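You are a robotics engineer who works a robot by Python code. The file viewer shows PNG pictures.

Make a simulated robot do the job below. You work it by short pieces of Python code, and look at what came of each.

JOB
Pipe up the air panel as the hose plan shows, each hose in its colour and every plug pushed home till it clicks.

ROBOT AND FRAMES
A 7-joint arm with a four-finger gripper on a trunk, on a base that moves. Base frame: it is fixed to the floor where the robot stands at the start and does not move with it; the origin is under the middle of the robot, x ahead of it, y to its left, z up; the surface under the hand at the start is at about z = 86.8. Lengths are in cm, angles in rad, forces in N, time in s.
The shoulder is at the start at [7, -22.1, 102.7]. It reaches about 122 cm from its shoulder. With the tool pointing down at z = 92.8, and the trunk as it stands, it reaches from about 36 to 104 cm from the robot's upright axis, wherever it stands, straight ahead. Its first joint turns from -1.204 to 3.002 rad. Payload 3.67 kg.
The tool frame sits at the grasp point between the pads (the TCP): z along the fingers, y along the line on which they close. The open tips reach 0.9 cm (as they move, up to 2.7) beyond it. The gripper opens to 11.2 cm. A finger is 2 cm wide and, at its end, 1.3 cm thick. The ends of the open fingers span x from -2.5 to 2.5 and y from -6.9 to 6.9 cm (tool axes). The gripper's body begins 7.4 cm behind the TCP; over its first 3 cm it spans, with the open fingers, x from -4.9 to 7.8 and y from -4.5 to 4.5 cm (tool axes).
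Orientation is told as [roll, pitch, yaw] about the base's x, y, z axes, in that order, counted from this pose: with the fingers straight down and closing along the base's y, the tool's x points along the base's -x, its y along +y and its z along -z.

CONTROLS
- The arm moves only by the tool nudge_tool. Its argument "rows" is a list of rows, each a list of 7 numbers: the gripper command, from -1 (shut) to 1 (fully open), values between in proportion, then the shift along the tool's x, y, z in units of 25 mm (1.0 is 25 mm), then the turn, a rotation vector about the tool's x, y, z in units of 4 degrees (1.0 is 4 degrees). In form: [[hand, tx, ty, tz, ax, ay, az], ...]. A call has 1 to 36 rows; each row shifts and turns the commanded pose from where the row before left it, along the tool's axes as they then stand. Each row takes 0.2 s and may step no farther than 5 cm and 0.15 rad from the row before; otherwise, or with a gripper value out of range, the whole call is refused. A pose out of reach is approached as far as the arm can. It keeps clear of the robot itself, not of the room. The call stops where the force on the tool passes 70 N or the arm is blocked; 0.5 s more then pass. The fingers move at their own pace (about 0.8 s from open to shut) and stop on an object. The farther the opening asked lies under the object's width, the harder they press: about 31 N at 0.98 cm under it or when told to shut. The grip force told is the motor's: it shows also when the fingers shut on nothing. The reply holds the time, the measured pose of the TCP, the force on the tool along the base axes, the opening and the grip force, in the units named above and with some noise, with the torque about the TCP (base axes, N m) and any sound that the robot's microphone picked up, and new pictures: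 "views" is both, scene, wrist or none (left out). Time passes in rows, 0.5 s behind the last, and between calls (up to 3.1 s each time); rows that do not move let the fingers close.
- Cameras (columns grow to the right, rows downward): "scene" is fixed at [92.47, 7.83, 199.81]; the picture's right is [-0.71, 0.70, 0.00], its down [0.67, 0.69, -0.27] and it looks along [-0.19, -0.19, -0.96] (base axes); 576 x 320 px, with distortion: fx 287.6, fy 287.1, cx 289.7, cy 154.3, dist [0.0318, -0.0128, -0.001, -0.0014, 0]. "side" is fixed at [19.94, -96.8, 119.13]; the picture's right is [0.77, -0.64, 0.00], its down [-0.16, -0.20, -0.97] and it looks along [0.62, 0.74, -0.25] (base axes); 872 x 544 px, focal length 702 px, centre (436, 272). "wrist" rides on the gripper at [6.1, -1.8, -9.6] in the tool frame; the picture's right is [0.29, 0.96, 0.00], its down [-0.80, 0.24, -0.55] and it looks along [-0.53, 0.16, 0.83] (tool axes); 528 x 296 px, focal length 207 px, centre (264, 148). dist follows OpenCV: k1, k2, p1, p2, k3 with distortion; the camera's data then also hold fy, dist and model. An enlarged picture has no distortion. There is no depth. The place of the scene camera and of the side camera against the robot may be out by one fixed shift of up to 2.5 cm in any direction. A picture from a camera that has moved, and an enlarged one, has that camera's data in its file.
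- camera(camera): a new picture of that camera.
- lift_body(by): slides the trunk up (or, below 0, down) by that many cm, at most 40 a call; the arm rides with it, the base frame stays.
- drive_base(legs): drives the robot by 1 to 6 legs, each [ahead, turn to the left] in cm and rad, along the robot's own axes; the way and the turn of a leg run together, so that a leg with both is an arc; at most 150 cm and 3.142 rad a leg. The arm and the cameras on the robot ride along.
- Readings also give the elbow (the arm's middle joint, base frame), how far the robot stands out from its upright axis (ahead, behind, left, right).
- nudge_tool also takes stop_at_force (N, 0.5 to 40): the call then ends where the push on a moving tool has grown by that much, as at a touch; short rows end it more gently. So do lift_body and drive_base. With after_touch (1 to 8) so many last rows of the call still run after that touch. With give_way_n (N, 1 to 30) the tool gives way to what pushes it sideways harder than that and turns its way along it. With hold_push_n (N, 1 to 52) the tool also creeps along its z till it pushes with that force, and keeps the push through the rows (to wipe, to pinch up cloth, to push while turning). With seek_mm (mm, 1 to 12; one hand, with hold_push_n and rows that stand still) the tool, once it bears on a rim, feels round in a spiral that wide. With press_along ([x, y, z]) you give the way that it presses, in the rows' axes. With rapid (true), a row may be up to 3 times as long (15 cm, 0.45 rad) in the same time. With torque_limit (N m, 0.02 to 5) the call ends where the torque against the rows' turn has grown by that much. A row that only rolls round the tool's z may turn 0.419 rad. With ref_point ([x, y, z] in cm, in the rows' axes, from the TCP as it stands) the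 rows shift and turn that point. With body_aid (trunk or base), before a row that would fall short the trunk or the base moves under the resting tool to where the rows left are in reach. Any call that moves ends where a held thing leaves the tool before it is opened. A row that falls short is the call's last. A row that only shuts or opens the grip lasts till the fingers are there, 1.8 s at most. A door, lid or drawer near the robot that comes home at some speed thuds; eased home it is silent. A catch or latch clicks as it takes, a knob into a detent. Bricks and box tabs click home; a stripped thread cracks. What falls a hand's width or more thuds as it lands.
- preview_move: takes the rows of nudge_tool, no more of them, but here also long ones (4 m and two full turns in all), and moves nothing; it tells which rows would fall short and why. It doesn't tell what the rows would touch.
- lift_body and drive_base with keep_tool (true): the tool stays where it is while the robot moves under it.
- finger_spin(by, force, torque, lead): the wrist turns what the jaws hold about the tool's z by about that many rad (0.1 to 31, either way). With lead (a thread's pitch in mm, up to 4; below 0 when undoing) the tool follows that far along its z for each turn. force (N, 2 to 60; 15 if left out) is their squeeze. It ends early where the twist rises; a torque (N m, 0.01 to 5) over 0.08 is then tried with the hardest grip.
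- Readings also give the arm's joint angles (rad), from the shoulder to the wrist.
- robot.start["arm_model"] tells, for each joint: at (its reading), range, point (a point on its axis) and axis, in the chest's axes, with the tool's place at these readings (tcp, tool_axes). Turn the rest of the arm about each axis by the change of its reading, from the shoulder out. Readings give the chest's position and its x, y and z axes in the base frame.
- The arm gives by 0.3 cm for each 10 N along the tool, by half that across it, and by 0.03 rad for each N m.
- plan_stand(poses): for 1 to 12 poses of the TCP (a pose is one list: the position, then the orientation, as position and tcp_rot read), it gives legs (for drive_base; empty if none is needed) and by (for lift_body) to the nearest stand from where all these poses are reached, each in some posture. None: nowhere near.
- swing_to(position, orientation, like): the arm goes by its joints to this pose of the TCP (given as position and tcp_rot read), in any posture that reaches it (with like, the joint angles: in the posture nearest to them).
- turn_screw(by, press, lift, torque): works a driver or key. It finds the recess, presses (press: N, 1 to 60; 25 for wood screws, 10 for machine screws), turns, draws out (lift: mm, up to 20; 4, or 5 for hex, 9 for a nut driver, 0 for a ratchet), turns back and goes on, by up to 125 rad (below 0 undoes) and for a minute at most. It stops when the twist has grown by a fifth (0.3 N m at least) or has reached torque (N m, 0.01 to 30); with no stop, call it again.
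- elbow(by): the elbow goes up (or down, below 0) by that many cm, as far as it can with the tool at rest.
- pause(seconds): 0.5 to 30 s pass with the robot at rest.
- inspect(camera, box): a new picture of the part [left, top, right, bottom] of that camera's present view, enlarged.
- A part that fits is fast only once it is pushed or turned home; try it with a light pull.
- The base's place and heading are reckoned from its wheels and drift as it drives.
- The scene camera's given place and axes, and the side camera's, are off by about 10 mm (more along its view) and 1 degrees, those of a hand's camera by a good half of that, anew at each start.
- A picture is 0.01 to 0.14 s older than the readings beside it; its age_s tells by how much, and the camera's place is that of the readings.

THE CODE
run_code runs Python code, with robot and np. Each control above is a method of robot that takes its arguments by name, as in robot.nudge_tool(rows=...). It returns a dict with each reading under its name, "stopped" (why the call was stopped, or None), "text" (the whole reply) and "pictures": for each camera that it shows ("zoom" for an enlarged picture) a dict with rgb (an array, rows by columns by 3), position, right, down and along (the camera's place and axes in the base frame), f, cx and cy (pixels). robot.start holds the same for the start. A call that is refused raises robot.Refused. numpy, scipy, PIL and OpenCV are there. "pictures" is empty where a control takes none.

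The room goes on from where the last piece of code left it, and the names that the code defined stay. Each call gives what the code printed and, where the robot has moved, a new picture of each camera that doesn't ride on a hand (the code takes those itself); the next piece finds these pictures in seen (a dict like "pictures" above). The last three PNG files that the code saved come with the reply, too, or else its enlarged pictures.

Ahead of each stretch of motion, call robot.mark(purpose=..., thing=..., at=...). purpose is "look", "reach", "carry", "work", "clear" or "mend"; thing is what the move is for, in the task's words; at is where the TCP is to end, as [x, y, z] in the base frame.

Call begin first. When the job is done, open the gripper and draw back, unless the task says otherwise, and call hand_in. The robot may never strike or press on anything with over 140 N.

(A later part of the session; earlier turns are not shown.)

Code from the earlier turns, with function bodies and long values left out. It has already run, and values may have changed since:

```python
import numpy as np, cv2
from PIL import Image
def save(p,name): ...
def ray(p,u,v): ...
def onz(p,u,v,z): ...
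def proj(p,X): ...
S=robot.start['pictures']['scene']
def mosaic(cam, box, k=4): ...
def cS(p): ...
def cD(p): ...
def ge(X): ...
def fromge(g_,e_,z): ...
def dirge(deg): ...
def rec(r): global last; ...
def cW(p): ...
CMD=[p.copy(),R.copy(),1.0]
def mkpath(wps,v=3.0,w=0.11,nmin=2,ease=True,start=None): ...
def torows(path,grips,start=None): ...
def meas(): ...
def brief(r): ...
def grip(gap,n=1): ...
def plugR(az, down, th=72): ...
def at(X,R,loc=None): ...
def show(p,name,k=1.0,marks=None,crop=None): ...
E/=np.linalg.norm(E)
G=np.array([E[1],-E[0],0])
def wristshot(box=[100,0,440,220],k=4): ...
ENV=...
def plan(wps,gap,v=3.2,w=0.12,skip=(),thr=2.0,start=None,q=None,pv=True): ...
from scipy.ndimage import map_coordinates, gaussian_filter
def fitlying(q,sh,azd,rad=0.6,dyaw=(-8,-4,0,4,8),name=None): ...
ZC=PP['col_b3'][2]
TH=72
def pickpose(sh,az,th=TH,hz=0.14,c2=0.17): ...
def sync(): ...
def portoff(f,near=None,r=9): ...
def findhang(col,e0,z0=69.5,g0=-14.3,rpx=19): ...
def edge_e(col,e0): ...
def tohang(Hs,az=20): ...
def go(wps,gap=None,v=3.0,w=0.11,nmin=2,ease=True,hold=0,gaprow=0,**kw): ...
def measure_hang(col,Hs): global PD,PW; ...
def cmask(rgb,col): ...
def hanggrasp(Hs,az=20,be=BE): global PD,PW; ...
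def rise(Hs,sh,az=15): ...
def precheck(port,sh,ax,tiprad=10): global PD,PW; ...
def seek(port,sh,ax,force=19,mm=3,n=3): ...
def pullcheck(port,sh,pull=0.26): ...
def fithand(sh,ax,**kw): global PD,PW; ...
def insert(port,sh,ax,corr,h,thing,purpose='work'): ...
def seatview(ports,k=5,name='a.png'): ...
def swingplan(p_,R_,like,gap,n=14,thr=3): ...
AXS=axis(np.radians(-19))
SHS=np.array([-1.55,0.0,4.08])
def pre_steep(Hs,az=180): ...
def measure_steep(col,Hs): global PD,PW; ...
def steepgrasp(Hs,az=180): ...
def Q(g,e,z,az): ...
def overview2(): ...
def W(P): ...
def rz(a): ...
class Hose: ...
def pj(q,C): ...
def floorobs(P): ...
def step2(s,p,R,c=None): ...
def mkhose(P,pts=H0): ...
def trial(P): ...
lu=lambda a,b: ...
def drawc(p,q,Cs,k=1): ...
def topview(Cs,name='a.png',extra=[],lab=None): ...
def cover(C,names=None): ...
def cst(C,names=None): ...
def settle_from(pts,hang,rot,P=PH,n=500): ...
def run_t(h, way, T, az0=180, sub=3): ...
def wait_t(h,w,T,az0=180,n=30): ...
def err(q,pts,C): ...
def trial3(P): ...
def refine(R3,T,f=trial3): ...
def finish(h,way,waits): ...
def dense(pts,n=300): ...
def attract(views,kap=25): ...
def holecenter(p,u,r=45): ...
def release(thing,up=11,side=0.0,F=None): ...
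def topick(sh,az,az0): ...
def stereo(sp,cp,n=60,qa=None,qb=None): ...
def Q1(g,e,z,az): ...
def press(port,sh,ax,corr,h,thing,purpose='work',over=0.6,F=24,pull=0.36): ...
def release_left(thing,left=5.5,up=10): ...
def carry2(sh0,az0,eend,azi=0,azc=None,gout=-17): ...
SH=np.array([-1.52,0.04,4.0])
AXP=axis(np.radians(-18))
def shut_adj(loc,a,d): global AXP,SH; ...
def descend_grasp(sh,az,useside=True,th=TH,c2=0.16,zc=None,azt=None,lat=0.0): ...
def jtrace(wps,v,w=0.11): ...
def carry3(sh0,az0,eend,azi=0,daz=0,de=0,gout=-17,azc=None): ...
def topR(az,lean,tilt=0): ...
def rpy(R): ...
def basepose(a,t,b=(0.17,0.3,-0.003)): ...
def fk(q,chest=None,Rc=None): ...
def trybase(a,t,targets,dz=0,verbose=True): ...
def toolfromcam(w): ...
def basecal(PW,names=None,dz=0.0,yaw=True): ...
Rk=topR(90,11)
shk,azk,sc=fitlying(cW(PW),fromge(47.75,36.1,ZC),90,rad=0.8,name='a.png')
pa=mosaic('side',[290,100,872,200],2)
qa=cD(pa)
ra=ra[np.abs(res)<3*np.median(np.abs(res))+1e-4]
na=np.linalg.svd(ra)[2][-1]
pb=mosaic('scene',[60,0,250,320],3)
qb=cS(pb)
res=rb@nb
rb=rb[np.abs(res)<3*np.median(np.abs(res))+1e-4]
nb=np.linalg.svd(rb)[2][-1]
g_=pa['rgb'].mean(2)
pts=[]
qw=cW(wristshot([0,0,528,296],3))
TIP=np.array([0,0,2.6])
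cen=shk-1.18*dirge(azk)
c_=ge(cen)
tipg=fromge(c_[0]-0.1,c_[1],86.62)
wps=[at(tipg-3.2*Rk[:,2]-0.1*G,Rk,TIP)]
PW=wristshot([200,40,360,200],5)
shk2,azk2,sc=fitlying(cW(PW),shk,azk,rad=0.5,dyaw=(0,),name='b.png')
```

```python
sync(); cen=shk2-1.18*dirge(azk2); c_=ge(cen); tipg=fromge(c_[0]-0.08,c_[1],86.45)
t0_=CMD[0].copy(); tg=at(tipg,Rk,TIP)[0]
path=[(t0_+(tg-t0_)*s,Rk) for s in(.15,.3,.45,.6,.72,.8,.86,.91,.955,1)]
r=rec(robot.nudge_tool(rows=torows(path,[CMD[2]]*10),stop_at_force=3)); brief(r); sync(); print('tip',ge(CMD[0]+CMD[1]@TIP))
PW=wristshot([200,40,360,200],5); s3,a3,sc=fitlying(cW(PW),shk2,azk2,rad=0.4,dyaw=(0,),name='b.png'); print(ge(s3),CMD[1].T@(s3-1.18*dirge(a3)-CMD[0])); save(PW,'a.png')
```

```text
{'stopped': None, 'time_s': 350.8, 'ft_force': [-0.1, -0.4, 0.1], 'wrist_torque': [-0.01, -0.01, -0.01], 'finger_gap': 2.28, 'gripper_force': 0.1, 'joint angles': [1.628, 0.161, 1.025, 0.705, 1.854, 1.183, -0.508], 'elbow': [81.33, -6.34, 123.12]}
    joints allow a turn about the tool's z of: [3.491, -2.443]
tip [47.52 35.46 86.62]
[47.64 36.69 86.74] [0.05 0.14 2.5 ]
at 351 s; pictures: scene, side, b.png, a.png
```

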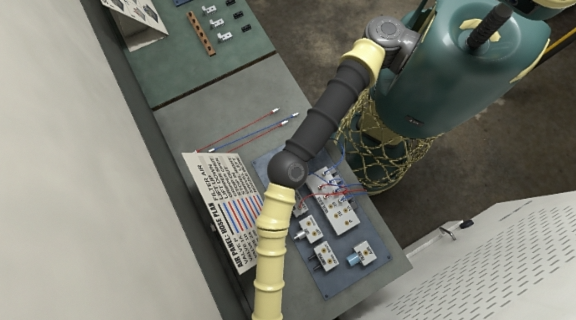

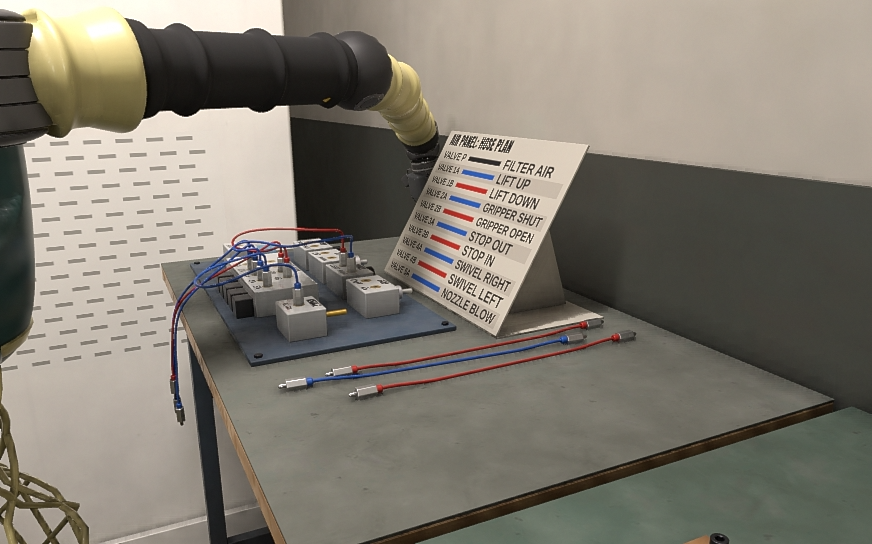

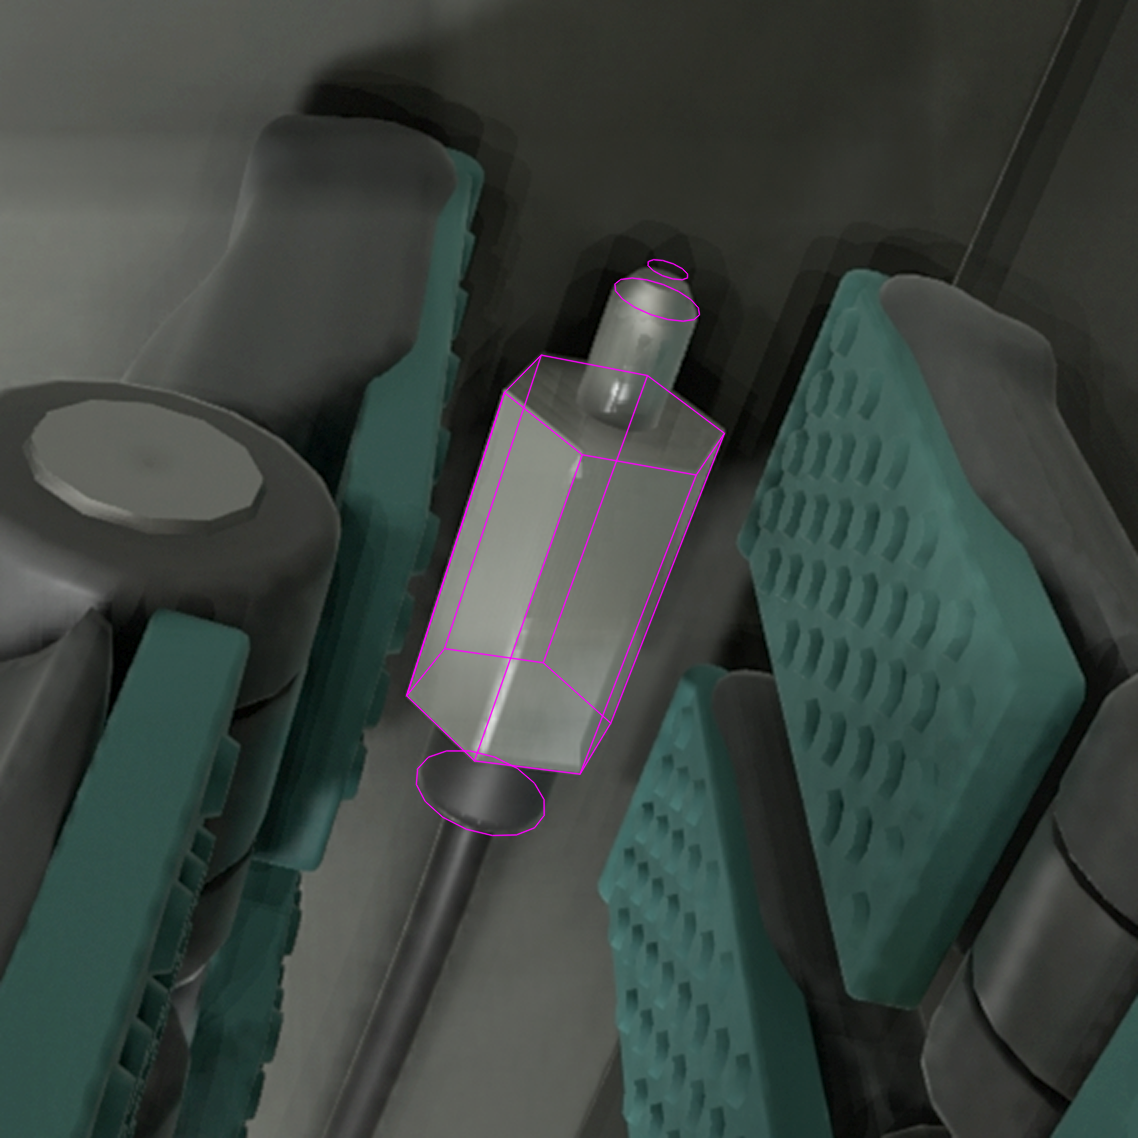

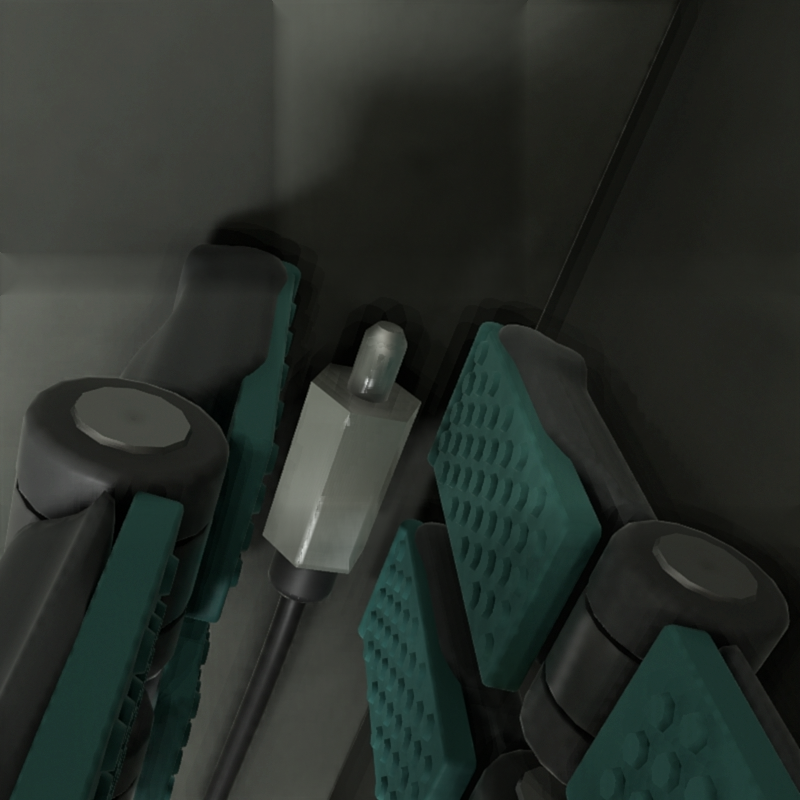

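```python
path=[(CMD[0]-[0,0,z],CMD[1]) for z in(.1,.18,.26)]
r=rec(robot.nudge_tool(rows=torows(path,[CMD[2]]*3),stop_at_force=3)); brief(r); sync(); print('tip',ge(CMD[0]+CMD[1]@TIP))
r=grip(0); 
PW=wristshot([200,40,360,200],5); save(PW,'a.png')
```

```text
{'stopped': "stopped in row 3: the force on the tool changed by as much as was asked; the commanded pose now lies on the row's line, as far along as the tool got", 'time_s': 351.8, 'ft_force': [-0.5, 0.2, 2.0], 'wrist_torque': [0.07, 0.02, 0.02], 'finger_gap': 2.28, 'gripper_force': 0.1, 'joint angles': [1.627, 0.161, 1.025, 0.703, 1.855, 1.183, -0.51], 'elbow': [81.24, -6.44, 123.15]}
    joints allow a turn about the tool's z of: [3.491, -2.443] | stopped in row 3: the force on the tool changed by as much as was asked; the commanded pose now lies on the row's line, as far along as the tool got
tip [47.6  35.35 86.62]
{'stopped': None, 'time_s': 352.4, 'ft_force': [-0.3, -0.5, 2.6], 'wrist_torque': [0.01, -0.03, 0.0], 'finger_gap': 1.35, 'gripper_force': 30.9, 'joint angles': [1.627, 0.161, 1.025, 0.702, 1.855, 1.183, -0.511], 'elbow': [81.24, -6.44, 123.15]}
    mean force: [-0.4, -0.11, 1.28] | joints allow a turn about the tool's z of: [3.491, -2.443]
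at 352 s; pictures: scene, side, a.png
```

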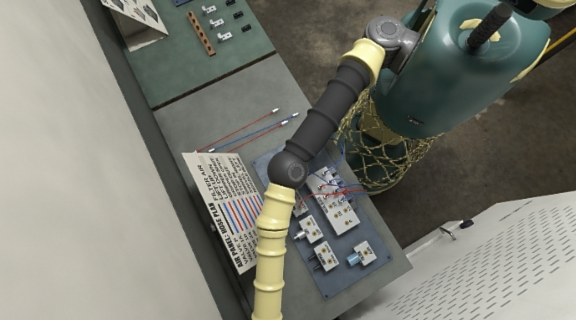

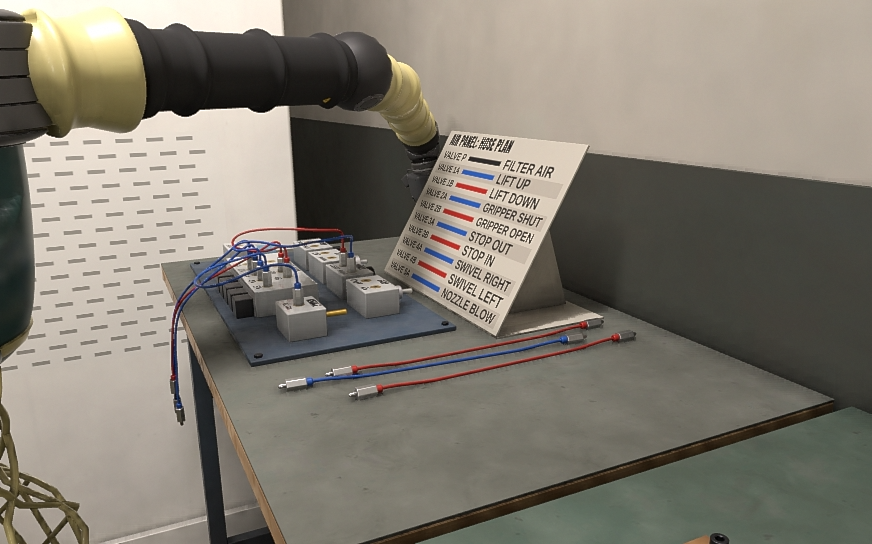

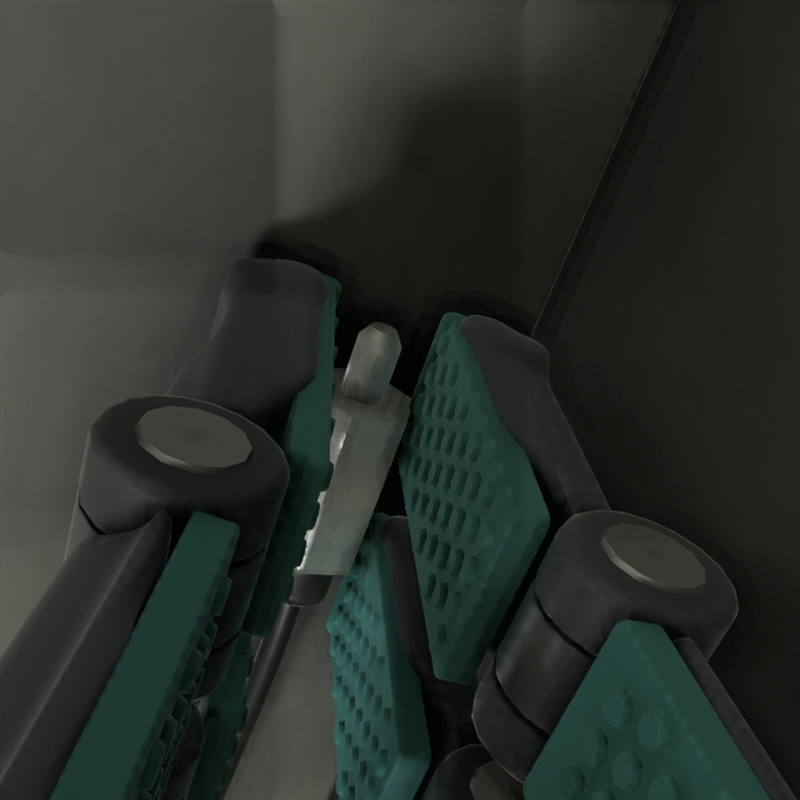

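```python
a_=robot.camera(camera='scene')['pictures']['scene']; 
b_=mosaic('scene',[150,60,420,300],4); save(b_,'a.png')
c_=robot.camera(camera='wrist')['pictures']['wrist']; save(c_,'b.png')
d_=robot.camera(camera='side')['pictures']['side']; save(d_,'c.png')
```

```text
at 352 s; pictures: a.png, b.png, c.png
```

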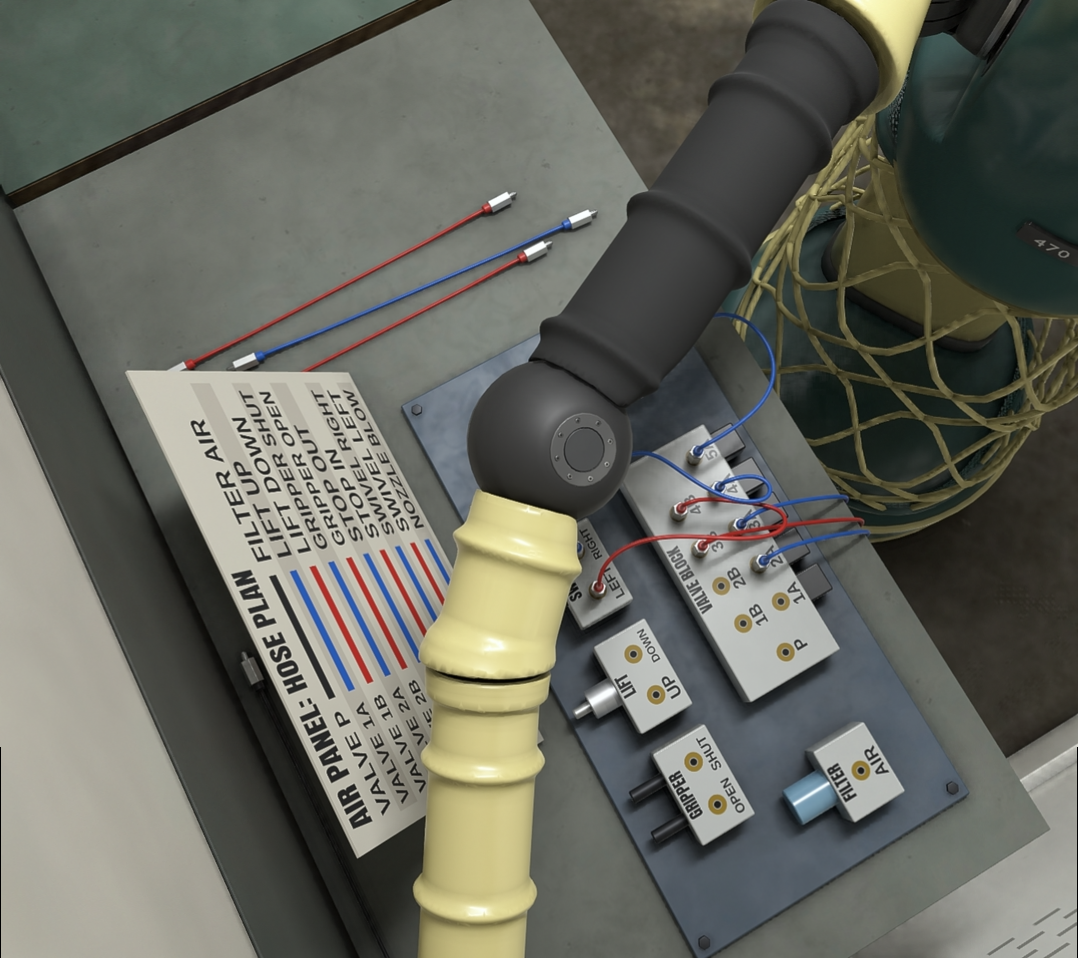

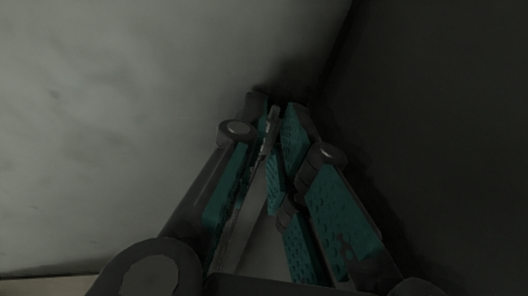

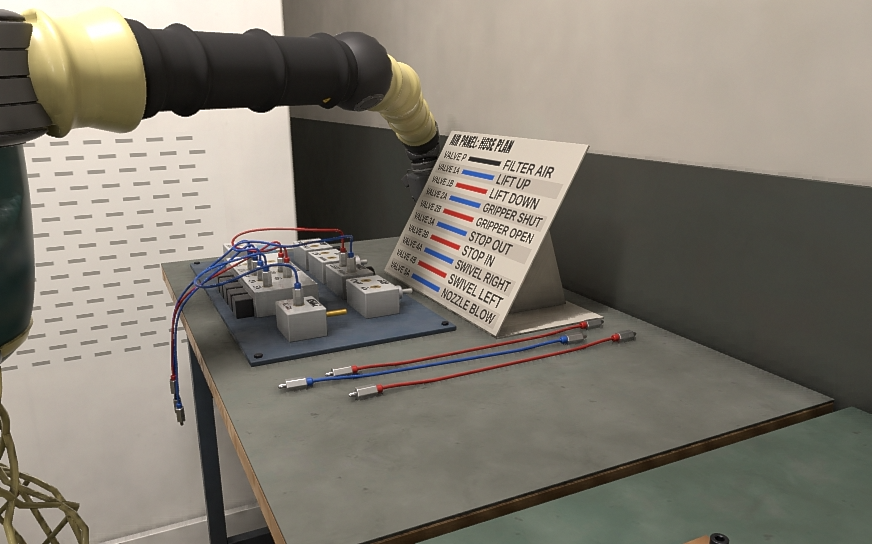

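```python
PW=wristshot([200,70,340,200]); im=np.clip(255*(PW['rgb']/255.)**0.5,0,255).astype(np.uint8); Image.fromarray(cv2.resize(im,None,fx=1.6,fy=1.6)).save('a.png')
print(ge(meas()[0]), CMD[2], last['joint angles'], last['position'], last['tcp_rot'])
print(robot.start['arm_model'])
print(TH, SH, AXP, SHS, AXS)
```

```text
[47.11 35.34 89.22] -1.0 [1.627, 0.161, 1.025, 0.702, 1.855, 1.183, -0.511] [121.58, 22.16, 89.18] [0.192, -0.004, -1.816]
{'at': [2.96008, 0.14905, 0.32847, 1.71147, -0.20473, -1.30882, 0.35622], 'range': [[-1.15192, 2.96706], [-0.40143, 2.56563], [-2.56563, 2.56563], [0.03491, 2.51327], [-2.86234, 2.86234], [-2.00713, 2.00713], [-3.00197, 3.00197]], 'point': [[6.99, -13.59, 0.01], [6.99, -22.12, 0.02], [9.77, -24.43, 15.19], [19.7, -28.66, 50.14], [34.74, -23.86, 49.63], [64.29, -12.87, 41.18], [64.29, -12.87, 35.68]], 'axis': [[0.0, -1.0, 0.0003], [0.9836, -0.0001, -0.1805], [0.1785, -0.1482, 0.9727], [-0.292, 0.9361, 0.1962], [0.9053, 0.3366, -0.2589], [0.3486, -0.9373, 0.0003], [0.0003, -0.0002, -1.0]], 'slides': [False, False, False, False, False, False, False], 'tcp': [64.29, -12.88, 19.03], 'tool_axes': [[-1.0, 0.0001, -0.0003], [0.0001, 1.0, -0.0002], [0.0003, -0.0002, -1.0]]}
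72 [-1.49  0.04  4.11] [0.32 0.   0.95] [-1.55  0.    4.08] [0.33 0.   0.95]
at 352 s; pictures: a.png
```

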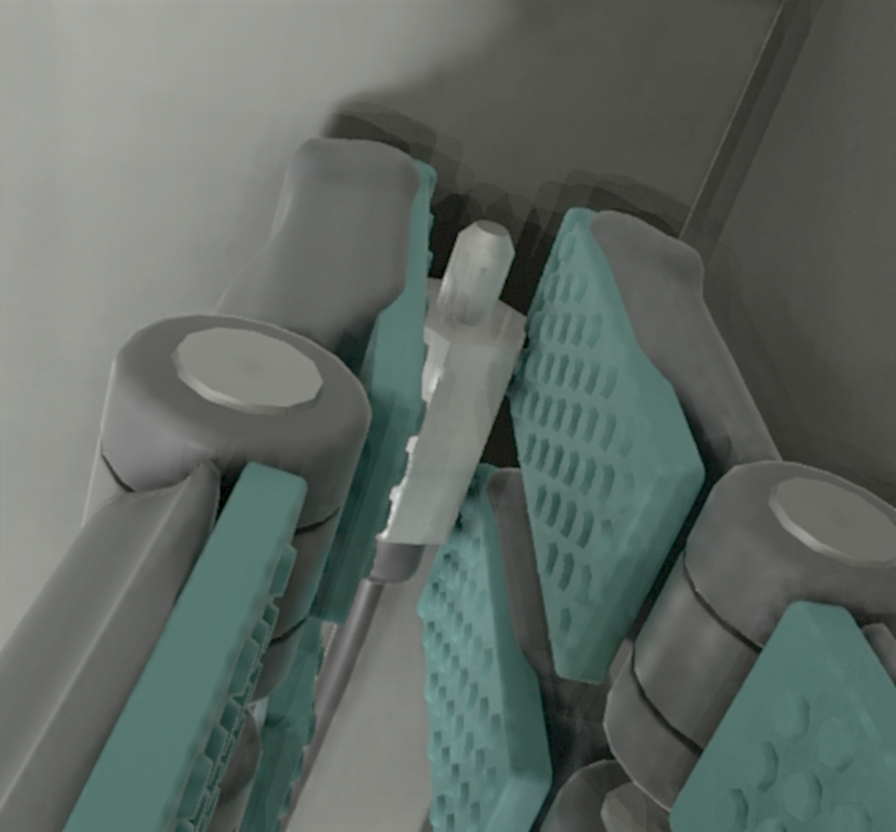

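```python
def Wk(g,e,z,az,lean=0,tilt=0): return at(fromge(g,e,z),topR(az,lean,tilt),TIP)
print(ge(CMD[0]+CMD[1]@TIP), G, E)
wA=[Wk(47.1,35.8,89.5,90,10,4),Wk(46,41,97,91,9,24),Wk(44,47,104,98,6,42)]
wB=[Wk(34,46.5,103.5,118,2,40),Wk(22,42,97,140,0,22),Wk(13,38.8,90,150,0,5)]
(pe,q1)=plan(wA,1.4,v=2.0)
(pe2,q2)=plan(wA+wB,1.4,v=2.0)
qs,me=jtrace(wA+wB,2.0); print(qs[::3])
```

```text
[47.6  35.35 86.62] [ 0.97 -0.24  0.  ] [0.24 0.97 0.  ]
13 rows; end q [ 1.62  0.34  1.44  0.87  2.12  0.9  -0.85] margin 0.58 j 2 err 0.0 step 0.06 min|q6| 0.9 elb [ 82. -15. 124.]
   near: {('finger', 'table'): (0.74, 0), ('finger', 'wall'): (1.3, 0), ('knuckle', 'wall'): (1.64, 0), ('body', 'wall'): (1.01, 0), ('wrist', 'wall'): (1.4, 12), ('arm', 'wall'): (1.59, 12)}
    every row is in reach
30 rows; end q [ 1.73  0.29  1.19  1.51  1.83  1.2  -0.94] margin 0.58 j 2 err 0.0 step 0.08 min|q6| 0.9 elb [ 82. -13. 129.]
   near: {('finger', 'table'): (0.8, 0), ('finger', 'wall'): (1.31, 0), ('knuckle', 'wall'): (1.65, 0), ('body', 'wall'): (1.01, 0), ('wrist', 'wall'): (1.04, 11), ('arm', 'wall'): (1.23, 11)}
    every row is in reach
[[ 1.64  0.18  1.03  0.74  1.86  1.17 -0.5 ]
 [ 1.69  0.27  1.11  0.86  1.89  1.07 -0.51]
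 [ 1.69  0.33  1.22  0.93  1.95  0.94 -0.57]
 [ 1.65  0.33  1.38  0.89  2.08  0.91 -0.76]
 [ 1.61  0.31  1.48  0.85  2.17  1.01 -0.97]
 [ 1.61  0.34  1.5   0.97  2.2   1.11 -1.06]
 [ 1.64  0.35  1.44  1.1   2.14  1.18 -1.08]
 [ 1.66  0.35  1.38  1.21  2.08  1.23 -1.1 ]
 [ 1.69  0.34  1.3   1.34  1.98  1.22 -1.05]
 [ 1.72  0.31  1.22  1.47  1.87  1.2  -0.97]]
at 352 s; pictures: scene, side
```

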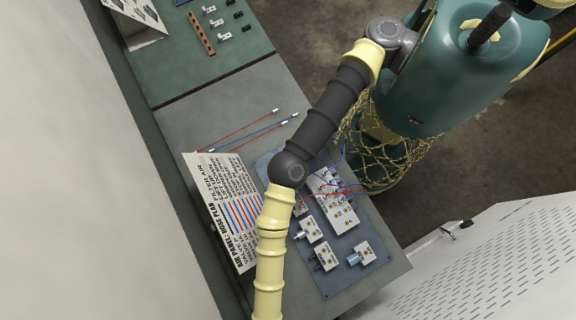

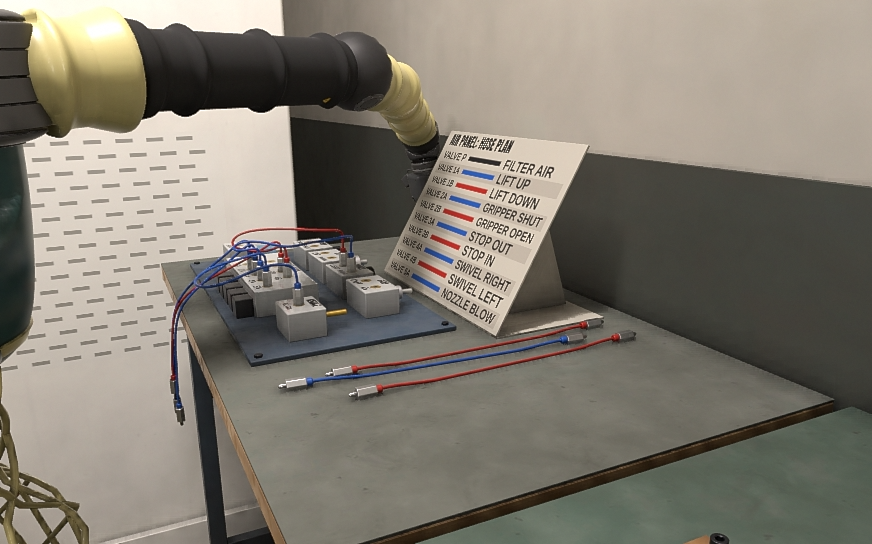

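```python
wA=[Wk(47.1,35.8,89.5,90,12,4),Wk(45.8,41,97,91,13,24),Wk(43.5,48,104,98,12,44)]
plan(wA,1.4,v=1.7)
robot.mark(purpose='carry',thing='black hose',at=wA[-1][0].tolist())
r=go(wA,v=1.7,stop_at_force=None) if False else go(wA,v=1.7)
a_=mosaic('scene',[170,170,400,320],4); save(a_,'a.png')
PW=robot.camera(camera='wrist')['pictures']['wrist']; Image.fromarray(cv2.resize(np.clip(255*(PW['rgb']/255.)**0.6,0,255).astype(np.uint8),None,fx=2,fy=2)).save('b.png')
```

```text
15 rows; end q [ 1.63  0.36  1.43  0.96  2.06  0.78 -0.83] margin 0.58 j 2 err 0.0 step 0.06 min|q6| 0.78 elb [ 82. -16. 124.]
   near: {('finger', 'table'): (0.65, 0), ('finger', 'wall'): (1.28, 0), ('knuckle', 'wall'): (1.66, 0), ('body', 'wall'): (1.07, 0)}
    every row is in reach
{'stopped': None, 'ft_force': [-0.2, -0.7, 0.3], 'finger_gap': 1.35, 'joint angles': [1.621, 0.365, 1.436, 0.96, 2.042, 0.778, -0.831]} 
    rows 15 at [ 43.32  46.13 105.68] err [-0.05 -0.01 -0.15] [0.001, -0.006, 0.0]
at 356 s; pictures: scene, side, a.png, b.png
```

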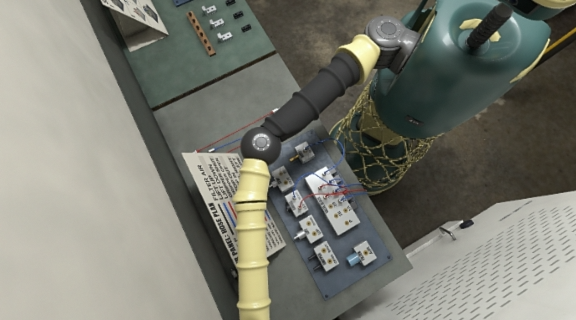

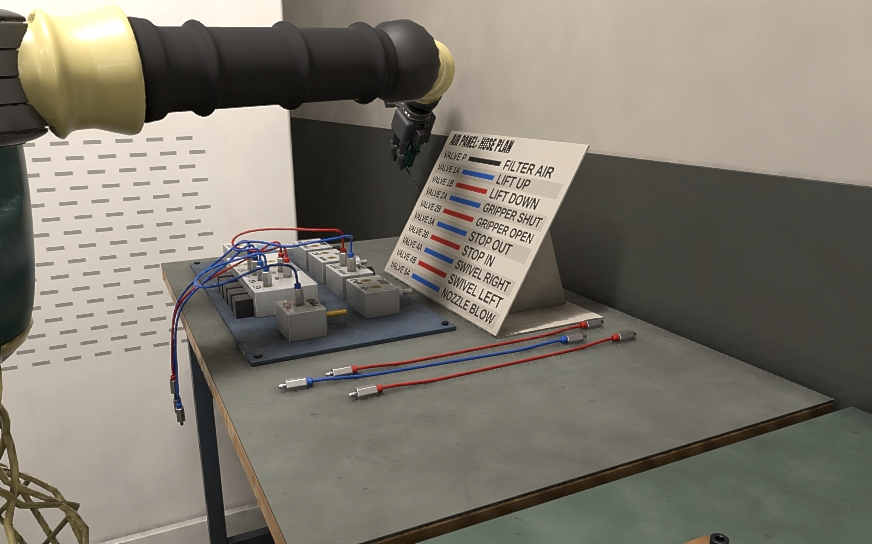

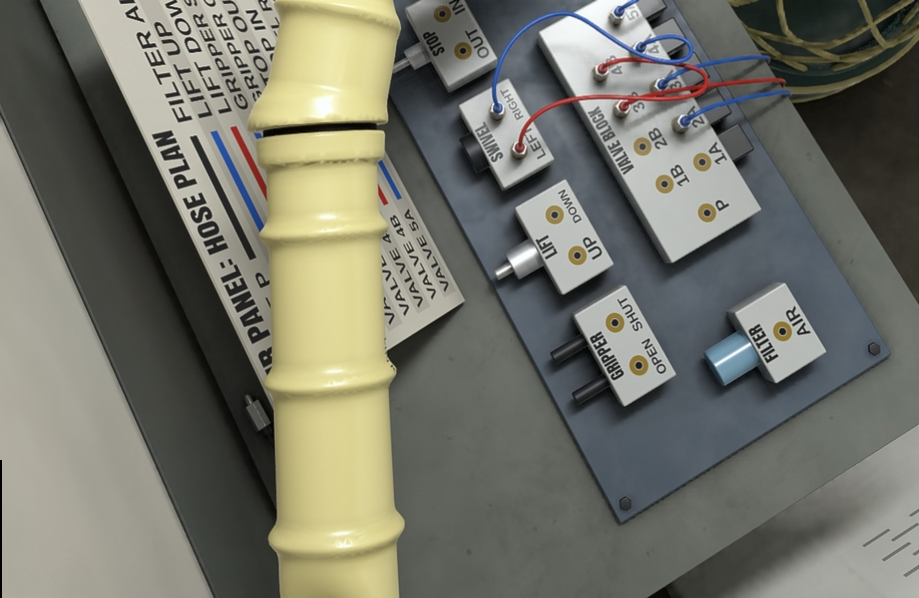

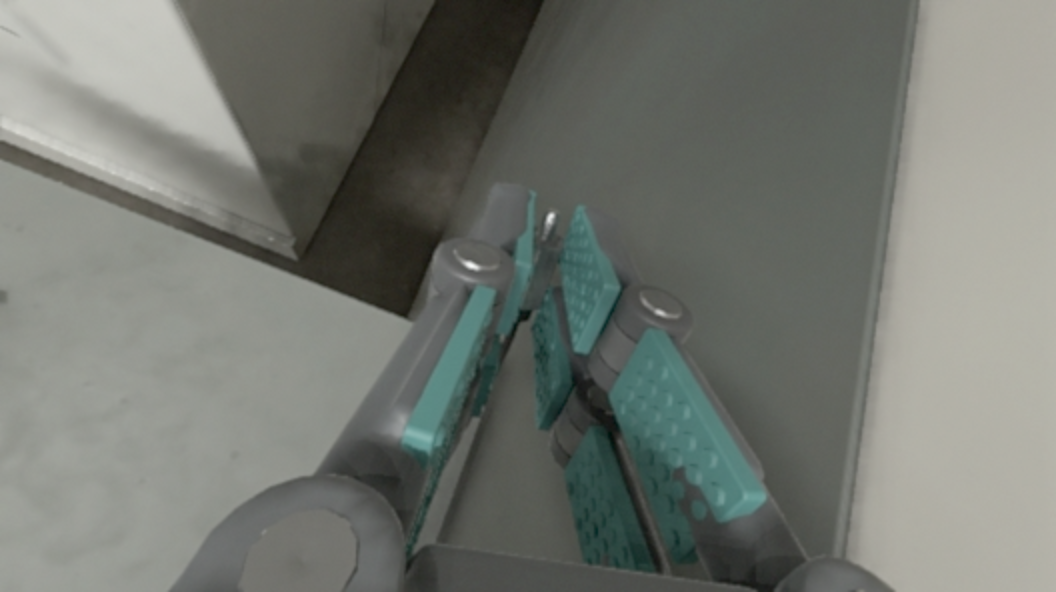

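```python
q=cS(a_)
for uv in[(246,396),(252,403),(262,422),(268,436)]: print(uv,ge(onz(q,*uv,ZC)))
c=proj(cS(S),fromge(46,17,86.5)); ps=mosaic('scene',[c[0]-25,c[1]-25,c[0]+25,c[1]+25],6); q=cS(ps)
ps['rgb']=np.clip(255*(ps['rgb']/255.)**0.6,0,255).astype(np.uint8)
show(ps,'a.png',2.0,[(proj(q,fromge(44.8,16,86.1)),),(proj(q,fromge(49.8,16,86.1)),(0,255,0)),(proj(q,fromge(49.8,20,86.1)),(0,255,0))])
print(ENV if len(str(ENV))<3000 else list(ENV))
```

```text
(246, 396) [47.91 13.65 86.74]
(252, 403) [47.68 14.47 86.74]
(262, 422) [47.59 16.41 86.74]
(268, 436) [47.64 17.76 86.74]
{'table': ((-12, 49.8), (-59.6, 46.3), (82.4, 86.05)), 'plate': ((-6.95, 22.6), (-19.8, 40.1), (86, 86.8)), 'vb': ((-2.5, 7.5), (-2.4, 22.2), (86, np.float64(91.04917782305161))), 'sol': ((-5.2, -2.5), (-1.5, 17.4), (86, 90.2)), 'nozzle': ((-0.8, 4.5), (-15.2, -8.8), (86, np.float64(91.04917782305161))), 'filter': ((-0.8, 8.7), (28.8, 35.8), (86, np.float64(91.04917782305161))), 'act': ((12.2, 17.5), (-11, 31), (86, np.float64(91.04917782305161))), 'wall': ((50.8, 60), (-200, 200), (0, 200)), 'bench2': ((-12, 48), (-160, -62.5), (80, 86.3)), 'rods': ((17.5, 21.6), (22, 29.2), (87.5, 90)), 'liftcyl': ((17.5, 23), (13.5, 17.5), (87, 90.8))}
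at 356 s; pictures: a.png
```

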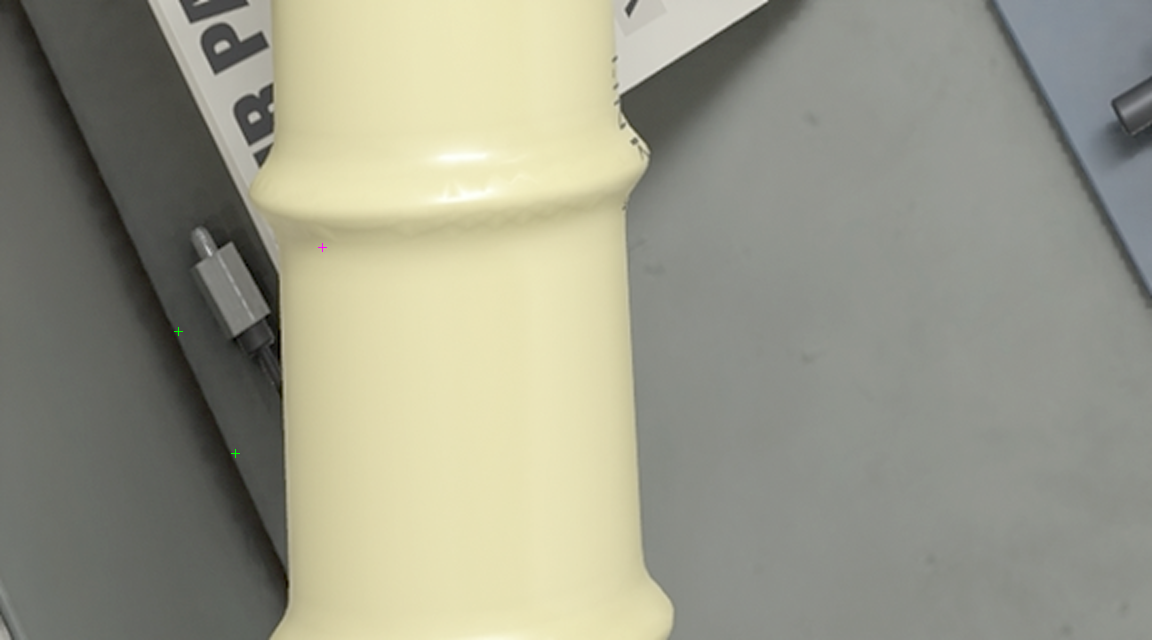

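```python
def tract(wps,c0,L=33.2):
    c=np.array(c0,float); a=np.array([0,-1.]); tipp=c+3.9*a
    for p_,R_ in mkpath(wps,0.5,0.02):
        h=ge(p_+R_@(TIP+[-2.4,0,0])); ext=np.sqrt(L**2-(h[2]-86.7)**2); d=h[:2]-c; n=np.linalg.norm(d)
        if n>ext: c=c+d/n*(n-ext); v=tipp-c; tipp=c+v/np.linalg.norm(v)*2.0
    return c.round(1),np.degrees(np.arctan2(*(tipp-c)[::-1])).round(0),np.degrees(np.arctan2(*(-d)[::-1])).round(0)
wB=[Wk(34,48.5,104,114,7,42),Wk(21,45,99,136,2,28),Wk(11.5,42.5,90.5,147,0,6),Wk(10.5,42.6,87.5,148,0,2)]
print(tract(wB,(47.6,17.6)))
pe,q1=plan(wB,1.4,v=2.0)
for az_,c_ in((-28,(41.5,23)),(-35,(41,24))):
    sh_=fromge(*c_,ZC)+3.2*dirge(az_); pg,R=pickpose(sh_,az_)
    w_=[Wk(11,42.3,93,140,0,0),at(fromge(17,38,99),topR(90,0,0),TIP),at(fromge(26,33,99),plugR(az_+35,55)),at(fromge(38,26,94),plugR(az_+3,15)),(pg+[0,0,1.8],R)]
    plan(w_,2.4,v=3,start=list(pe)+[0],q=q1)
```

```text
(array([41.4, 24.9]), np.float64(-35.0), np.float64(-30.0))
22 rows; end q [ 1.72  0.18  1.16  1.45  1.8   1.19 -0.85] margin 0.58 j 2 err 0.0 step 0.04 min|q6| 0.79 elb [ 81.  -7. 128.]
   near: {('finger', 'table'): (1.3, 21), ('finger', 'plate'): (0.55, 21)}
    every row is in reach
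34 rows; end q [ 1.89 -0.08  0.32  1.35  1.31  1.35  2.51] margin 0.32 j 2 err 0.0 step 0.13 min|q6| 1.06 elb [ 77.   3. 135.]
   near: {('finger', 'plate'): (1.79, 0), ('finger', 'table'): (1.94, 33)}
35 rows; end q [ 1.86 -0.13  0.3   1.25  1.45  1.4   2.47] margin 0.27 j 2 err 0.0 step 0.12 min|q6| 1.08 elb [ 76.   6. 134.]
   near: {('finger', 'plate'): (1.78, 0), ('finger', 'table'): (1.94, 34)}
at 356 s; pictures: scene, side
```

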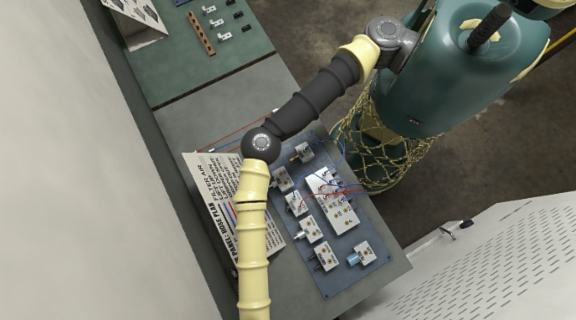

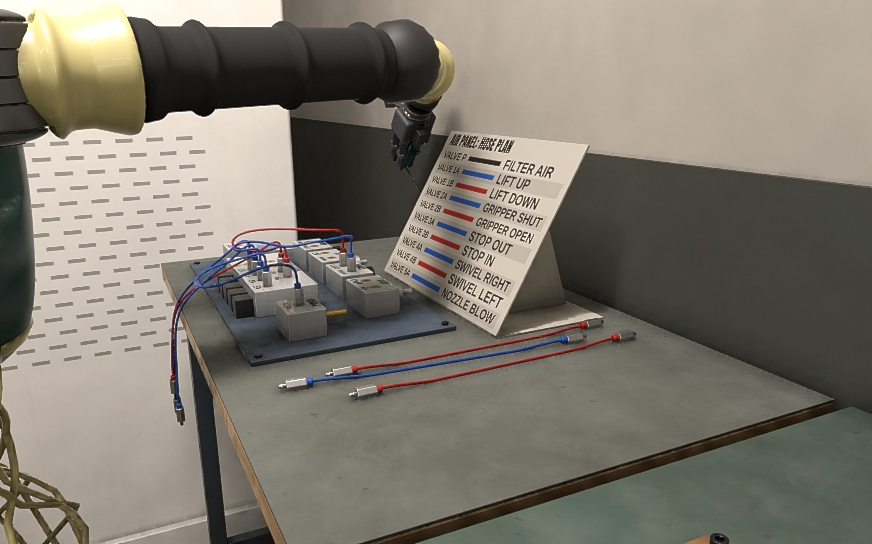

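```python
wB=[Wk(34,48.5,104,114,7,42),Wk(21,45.2,99,135,2,28),Wk(11.6,42.6,90.5,145,0,6),Wk(10.5,42.7,87.3,146,0,1)]
robot.mark(purpose='carry',thing='black hose',at=wB[-1][0].tolist())
r=go(wB,v=1.9)
a_=mosaic('scene',[200,190,400,320],4); save(a_,'a.png')
PW=robot.camera(camera='wrist')['pictures']['wrist']; Image.fromarray(cv2.resize(np.clip(255*(PW['rgb']/255.)**0.6,0,255).astype(np.uint8),None,fx=2,fy=2)).save('b.png')
```

```text
{'stopped': None, 'ft_force': [-0.3, 0.6, 0.4], 'finger_gap': 1.35, 'joint angles': [1.719, 0.178, 1.148, 1.45, 1.787, 1.183, -0.81]} 
    rows 23 at [10.56 42.66 89.73] err [ 0.01 -0.02 -0.17] [0.004, -0.005, 0.004]
at 361 s; pictures: scene, side, a.png, b.png
```

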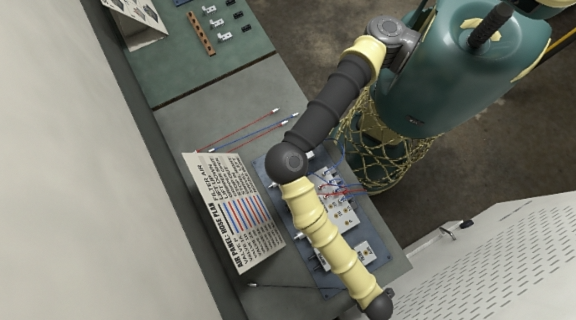

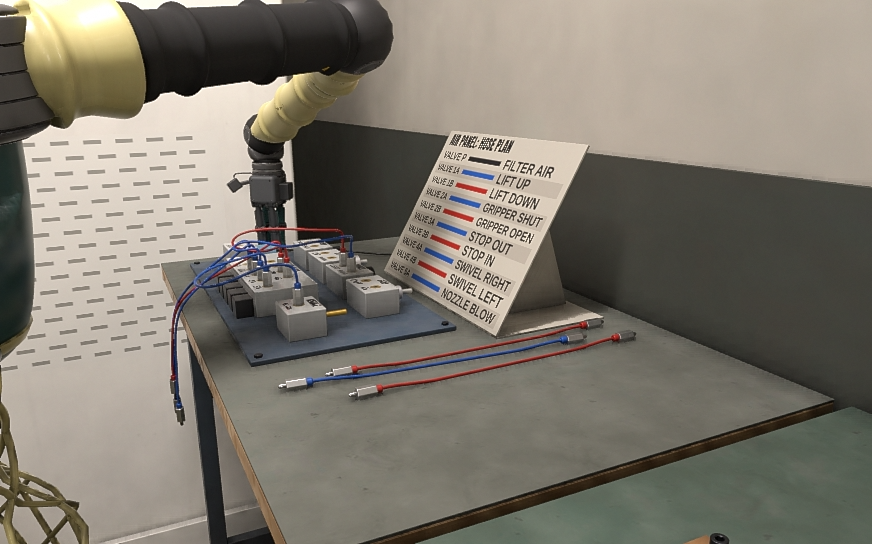

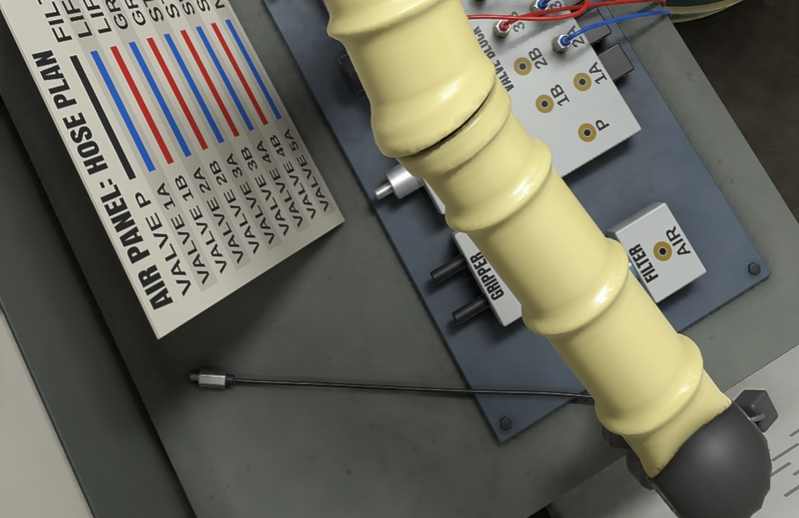

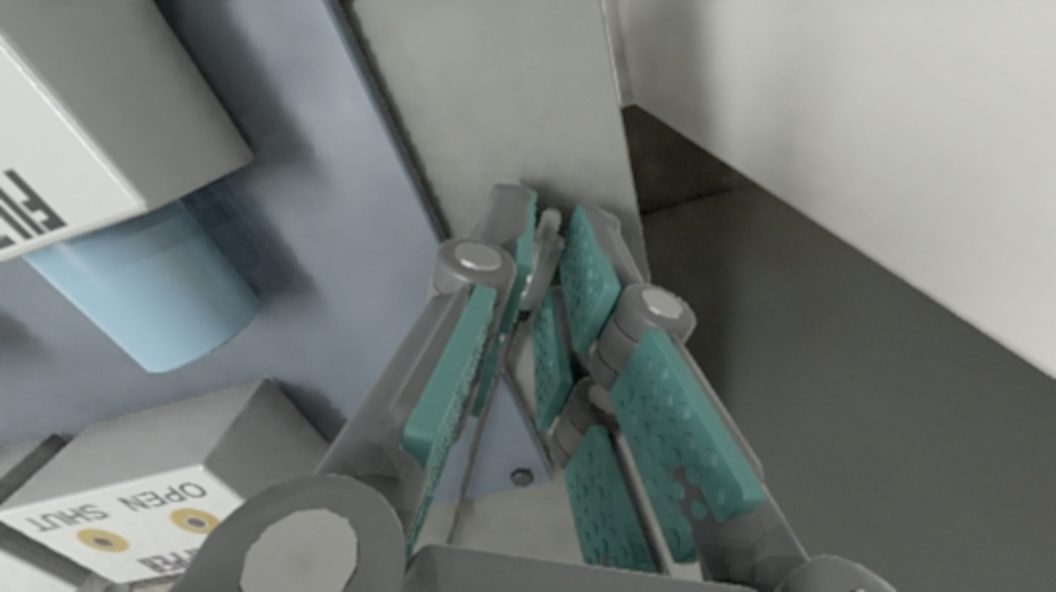

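```python
q=cS(a_); s0=onz(q,199,379,ZC); c0=onz(q,234,381,ZC); print(ge(s0),ge(c0))
c=proj(cS(S),s0); ps=mosaic('scene',[c[0]-20,c[1]-20,c[0]+25,c[1]+20],6); q=cS(ps)
shk,azk,sc=fitlying(q,s0,-30,name='a.png'); print(ge(shk),azk,sc)
pg,R=pickpose(shk,azk)
w_=[Wk(11,42.5,92.5,144,0,0),at(fromge(16,39,99),topR(100,0,0),TIP),at(fromge(26,33.5,99),plugR(azk+40,55)),at(fromge(38.5,26.3,94),plugR(azk+4,15)),(pg+[0,0,2.0],R)]
plan(w_,2.4,v=3,thr=3)
```

```text
[44.38 21.82 86.74] [41.63 23.54 86.74]
[44.22 21.77 86.74] -33.44974834842651 0.9267597667740561
35 rows; end q [ 1.86 -0.09  0.33  1.27  1.39  1.41  2.47] margin 0.31 j 2 err 0.0 step 0.12 min|q6| 1.07 elb [ 77.   4. 134.]
   near: {('finger', 'table'): (2.14, 34), ('finger', 'plate'): (1.6, 0)}
    every row is in reach
at 361 s; pictures: scene, side, a.png
```

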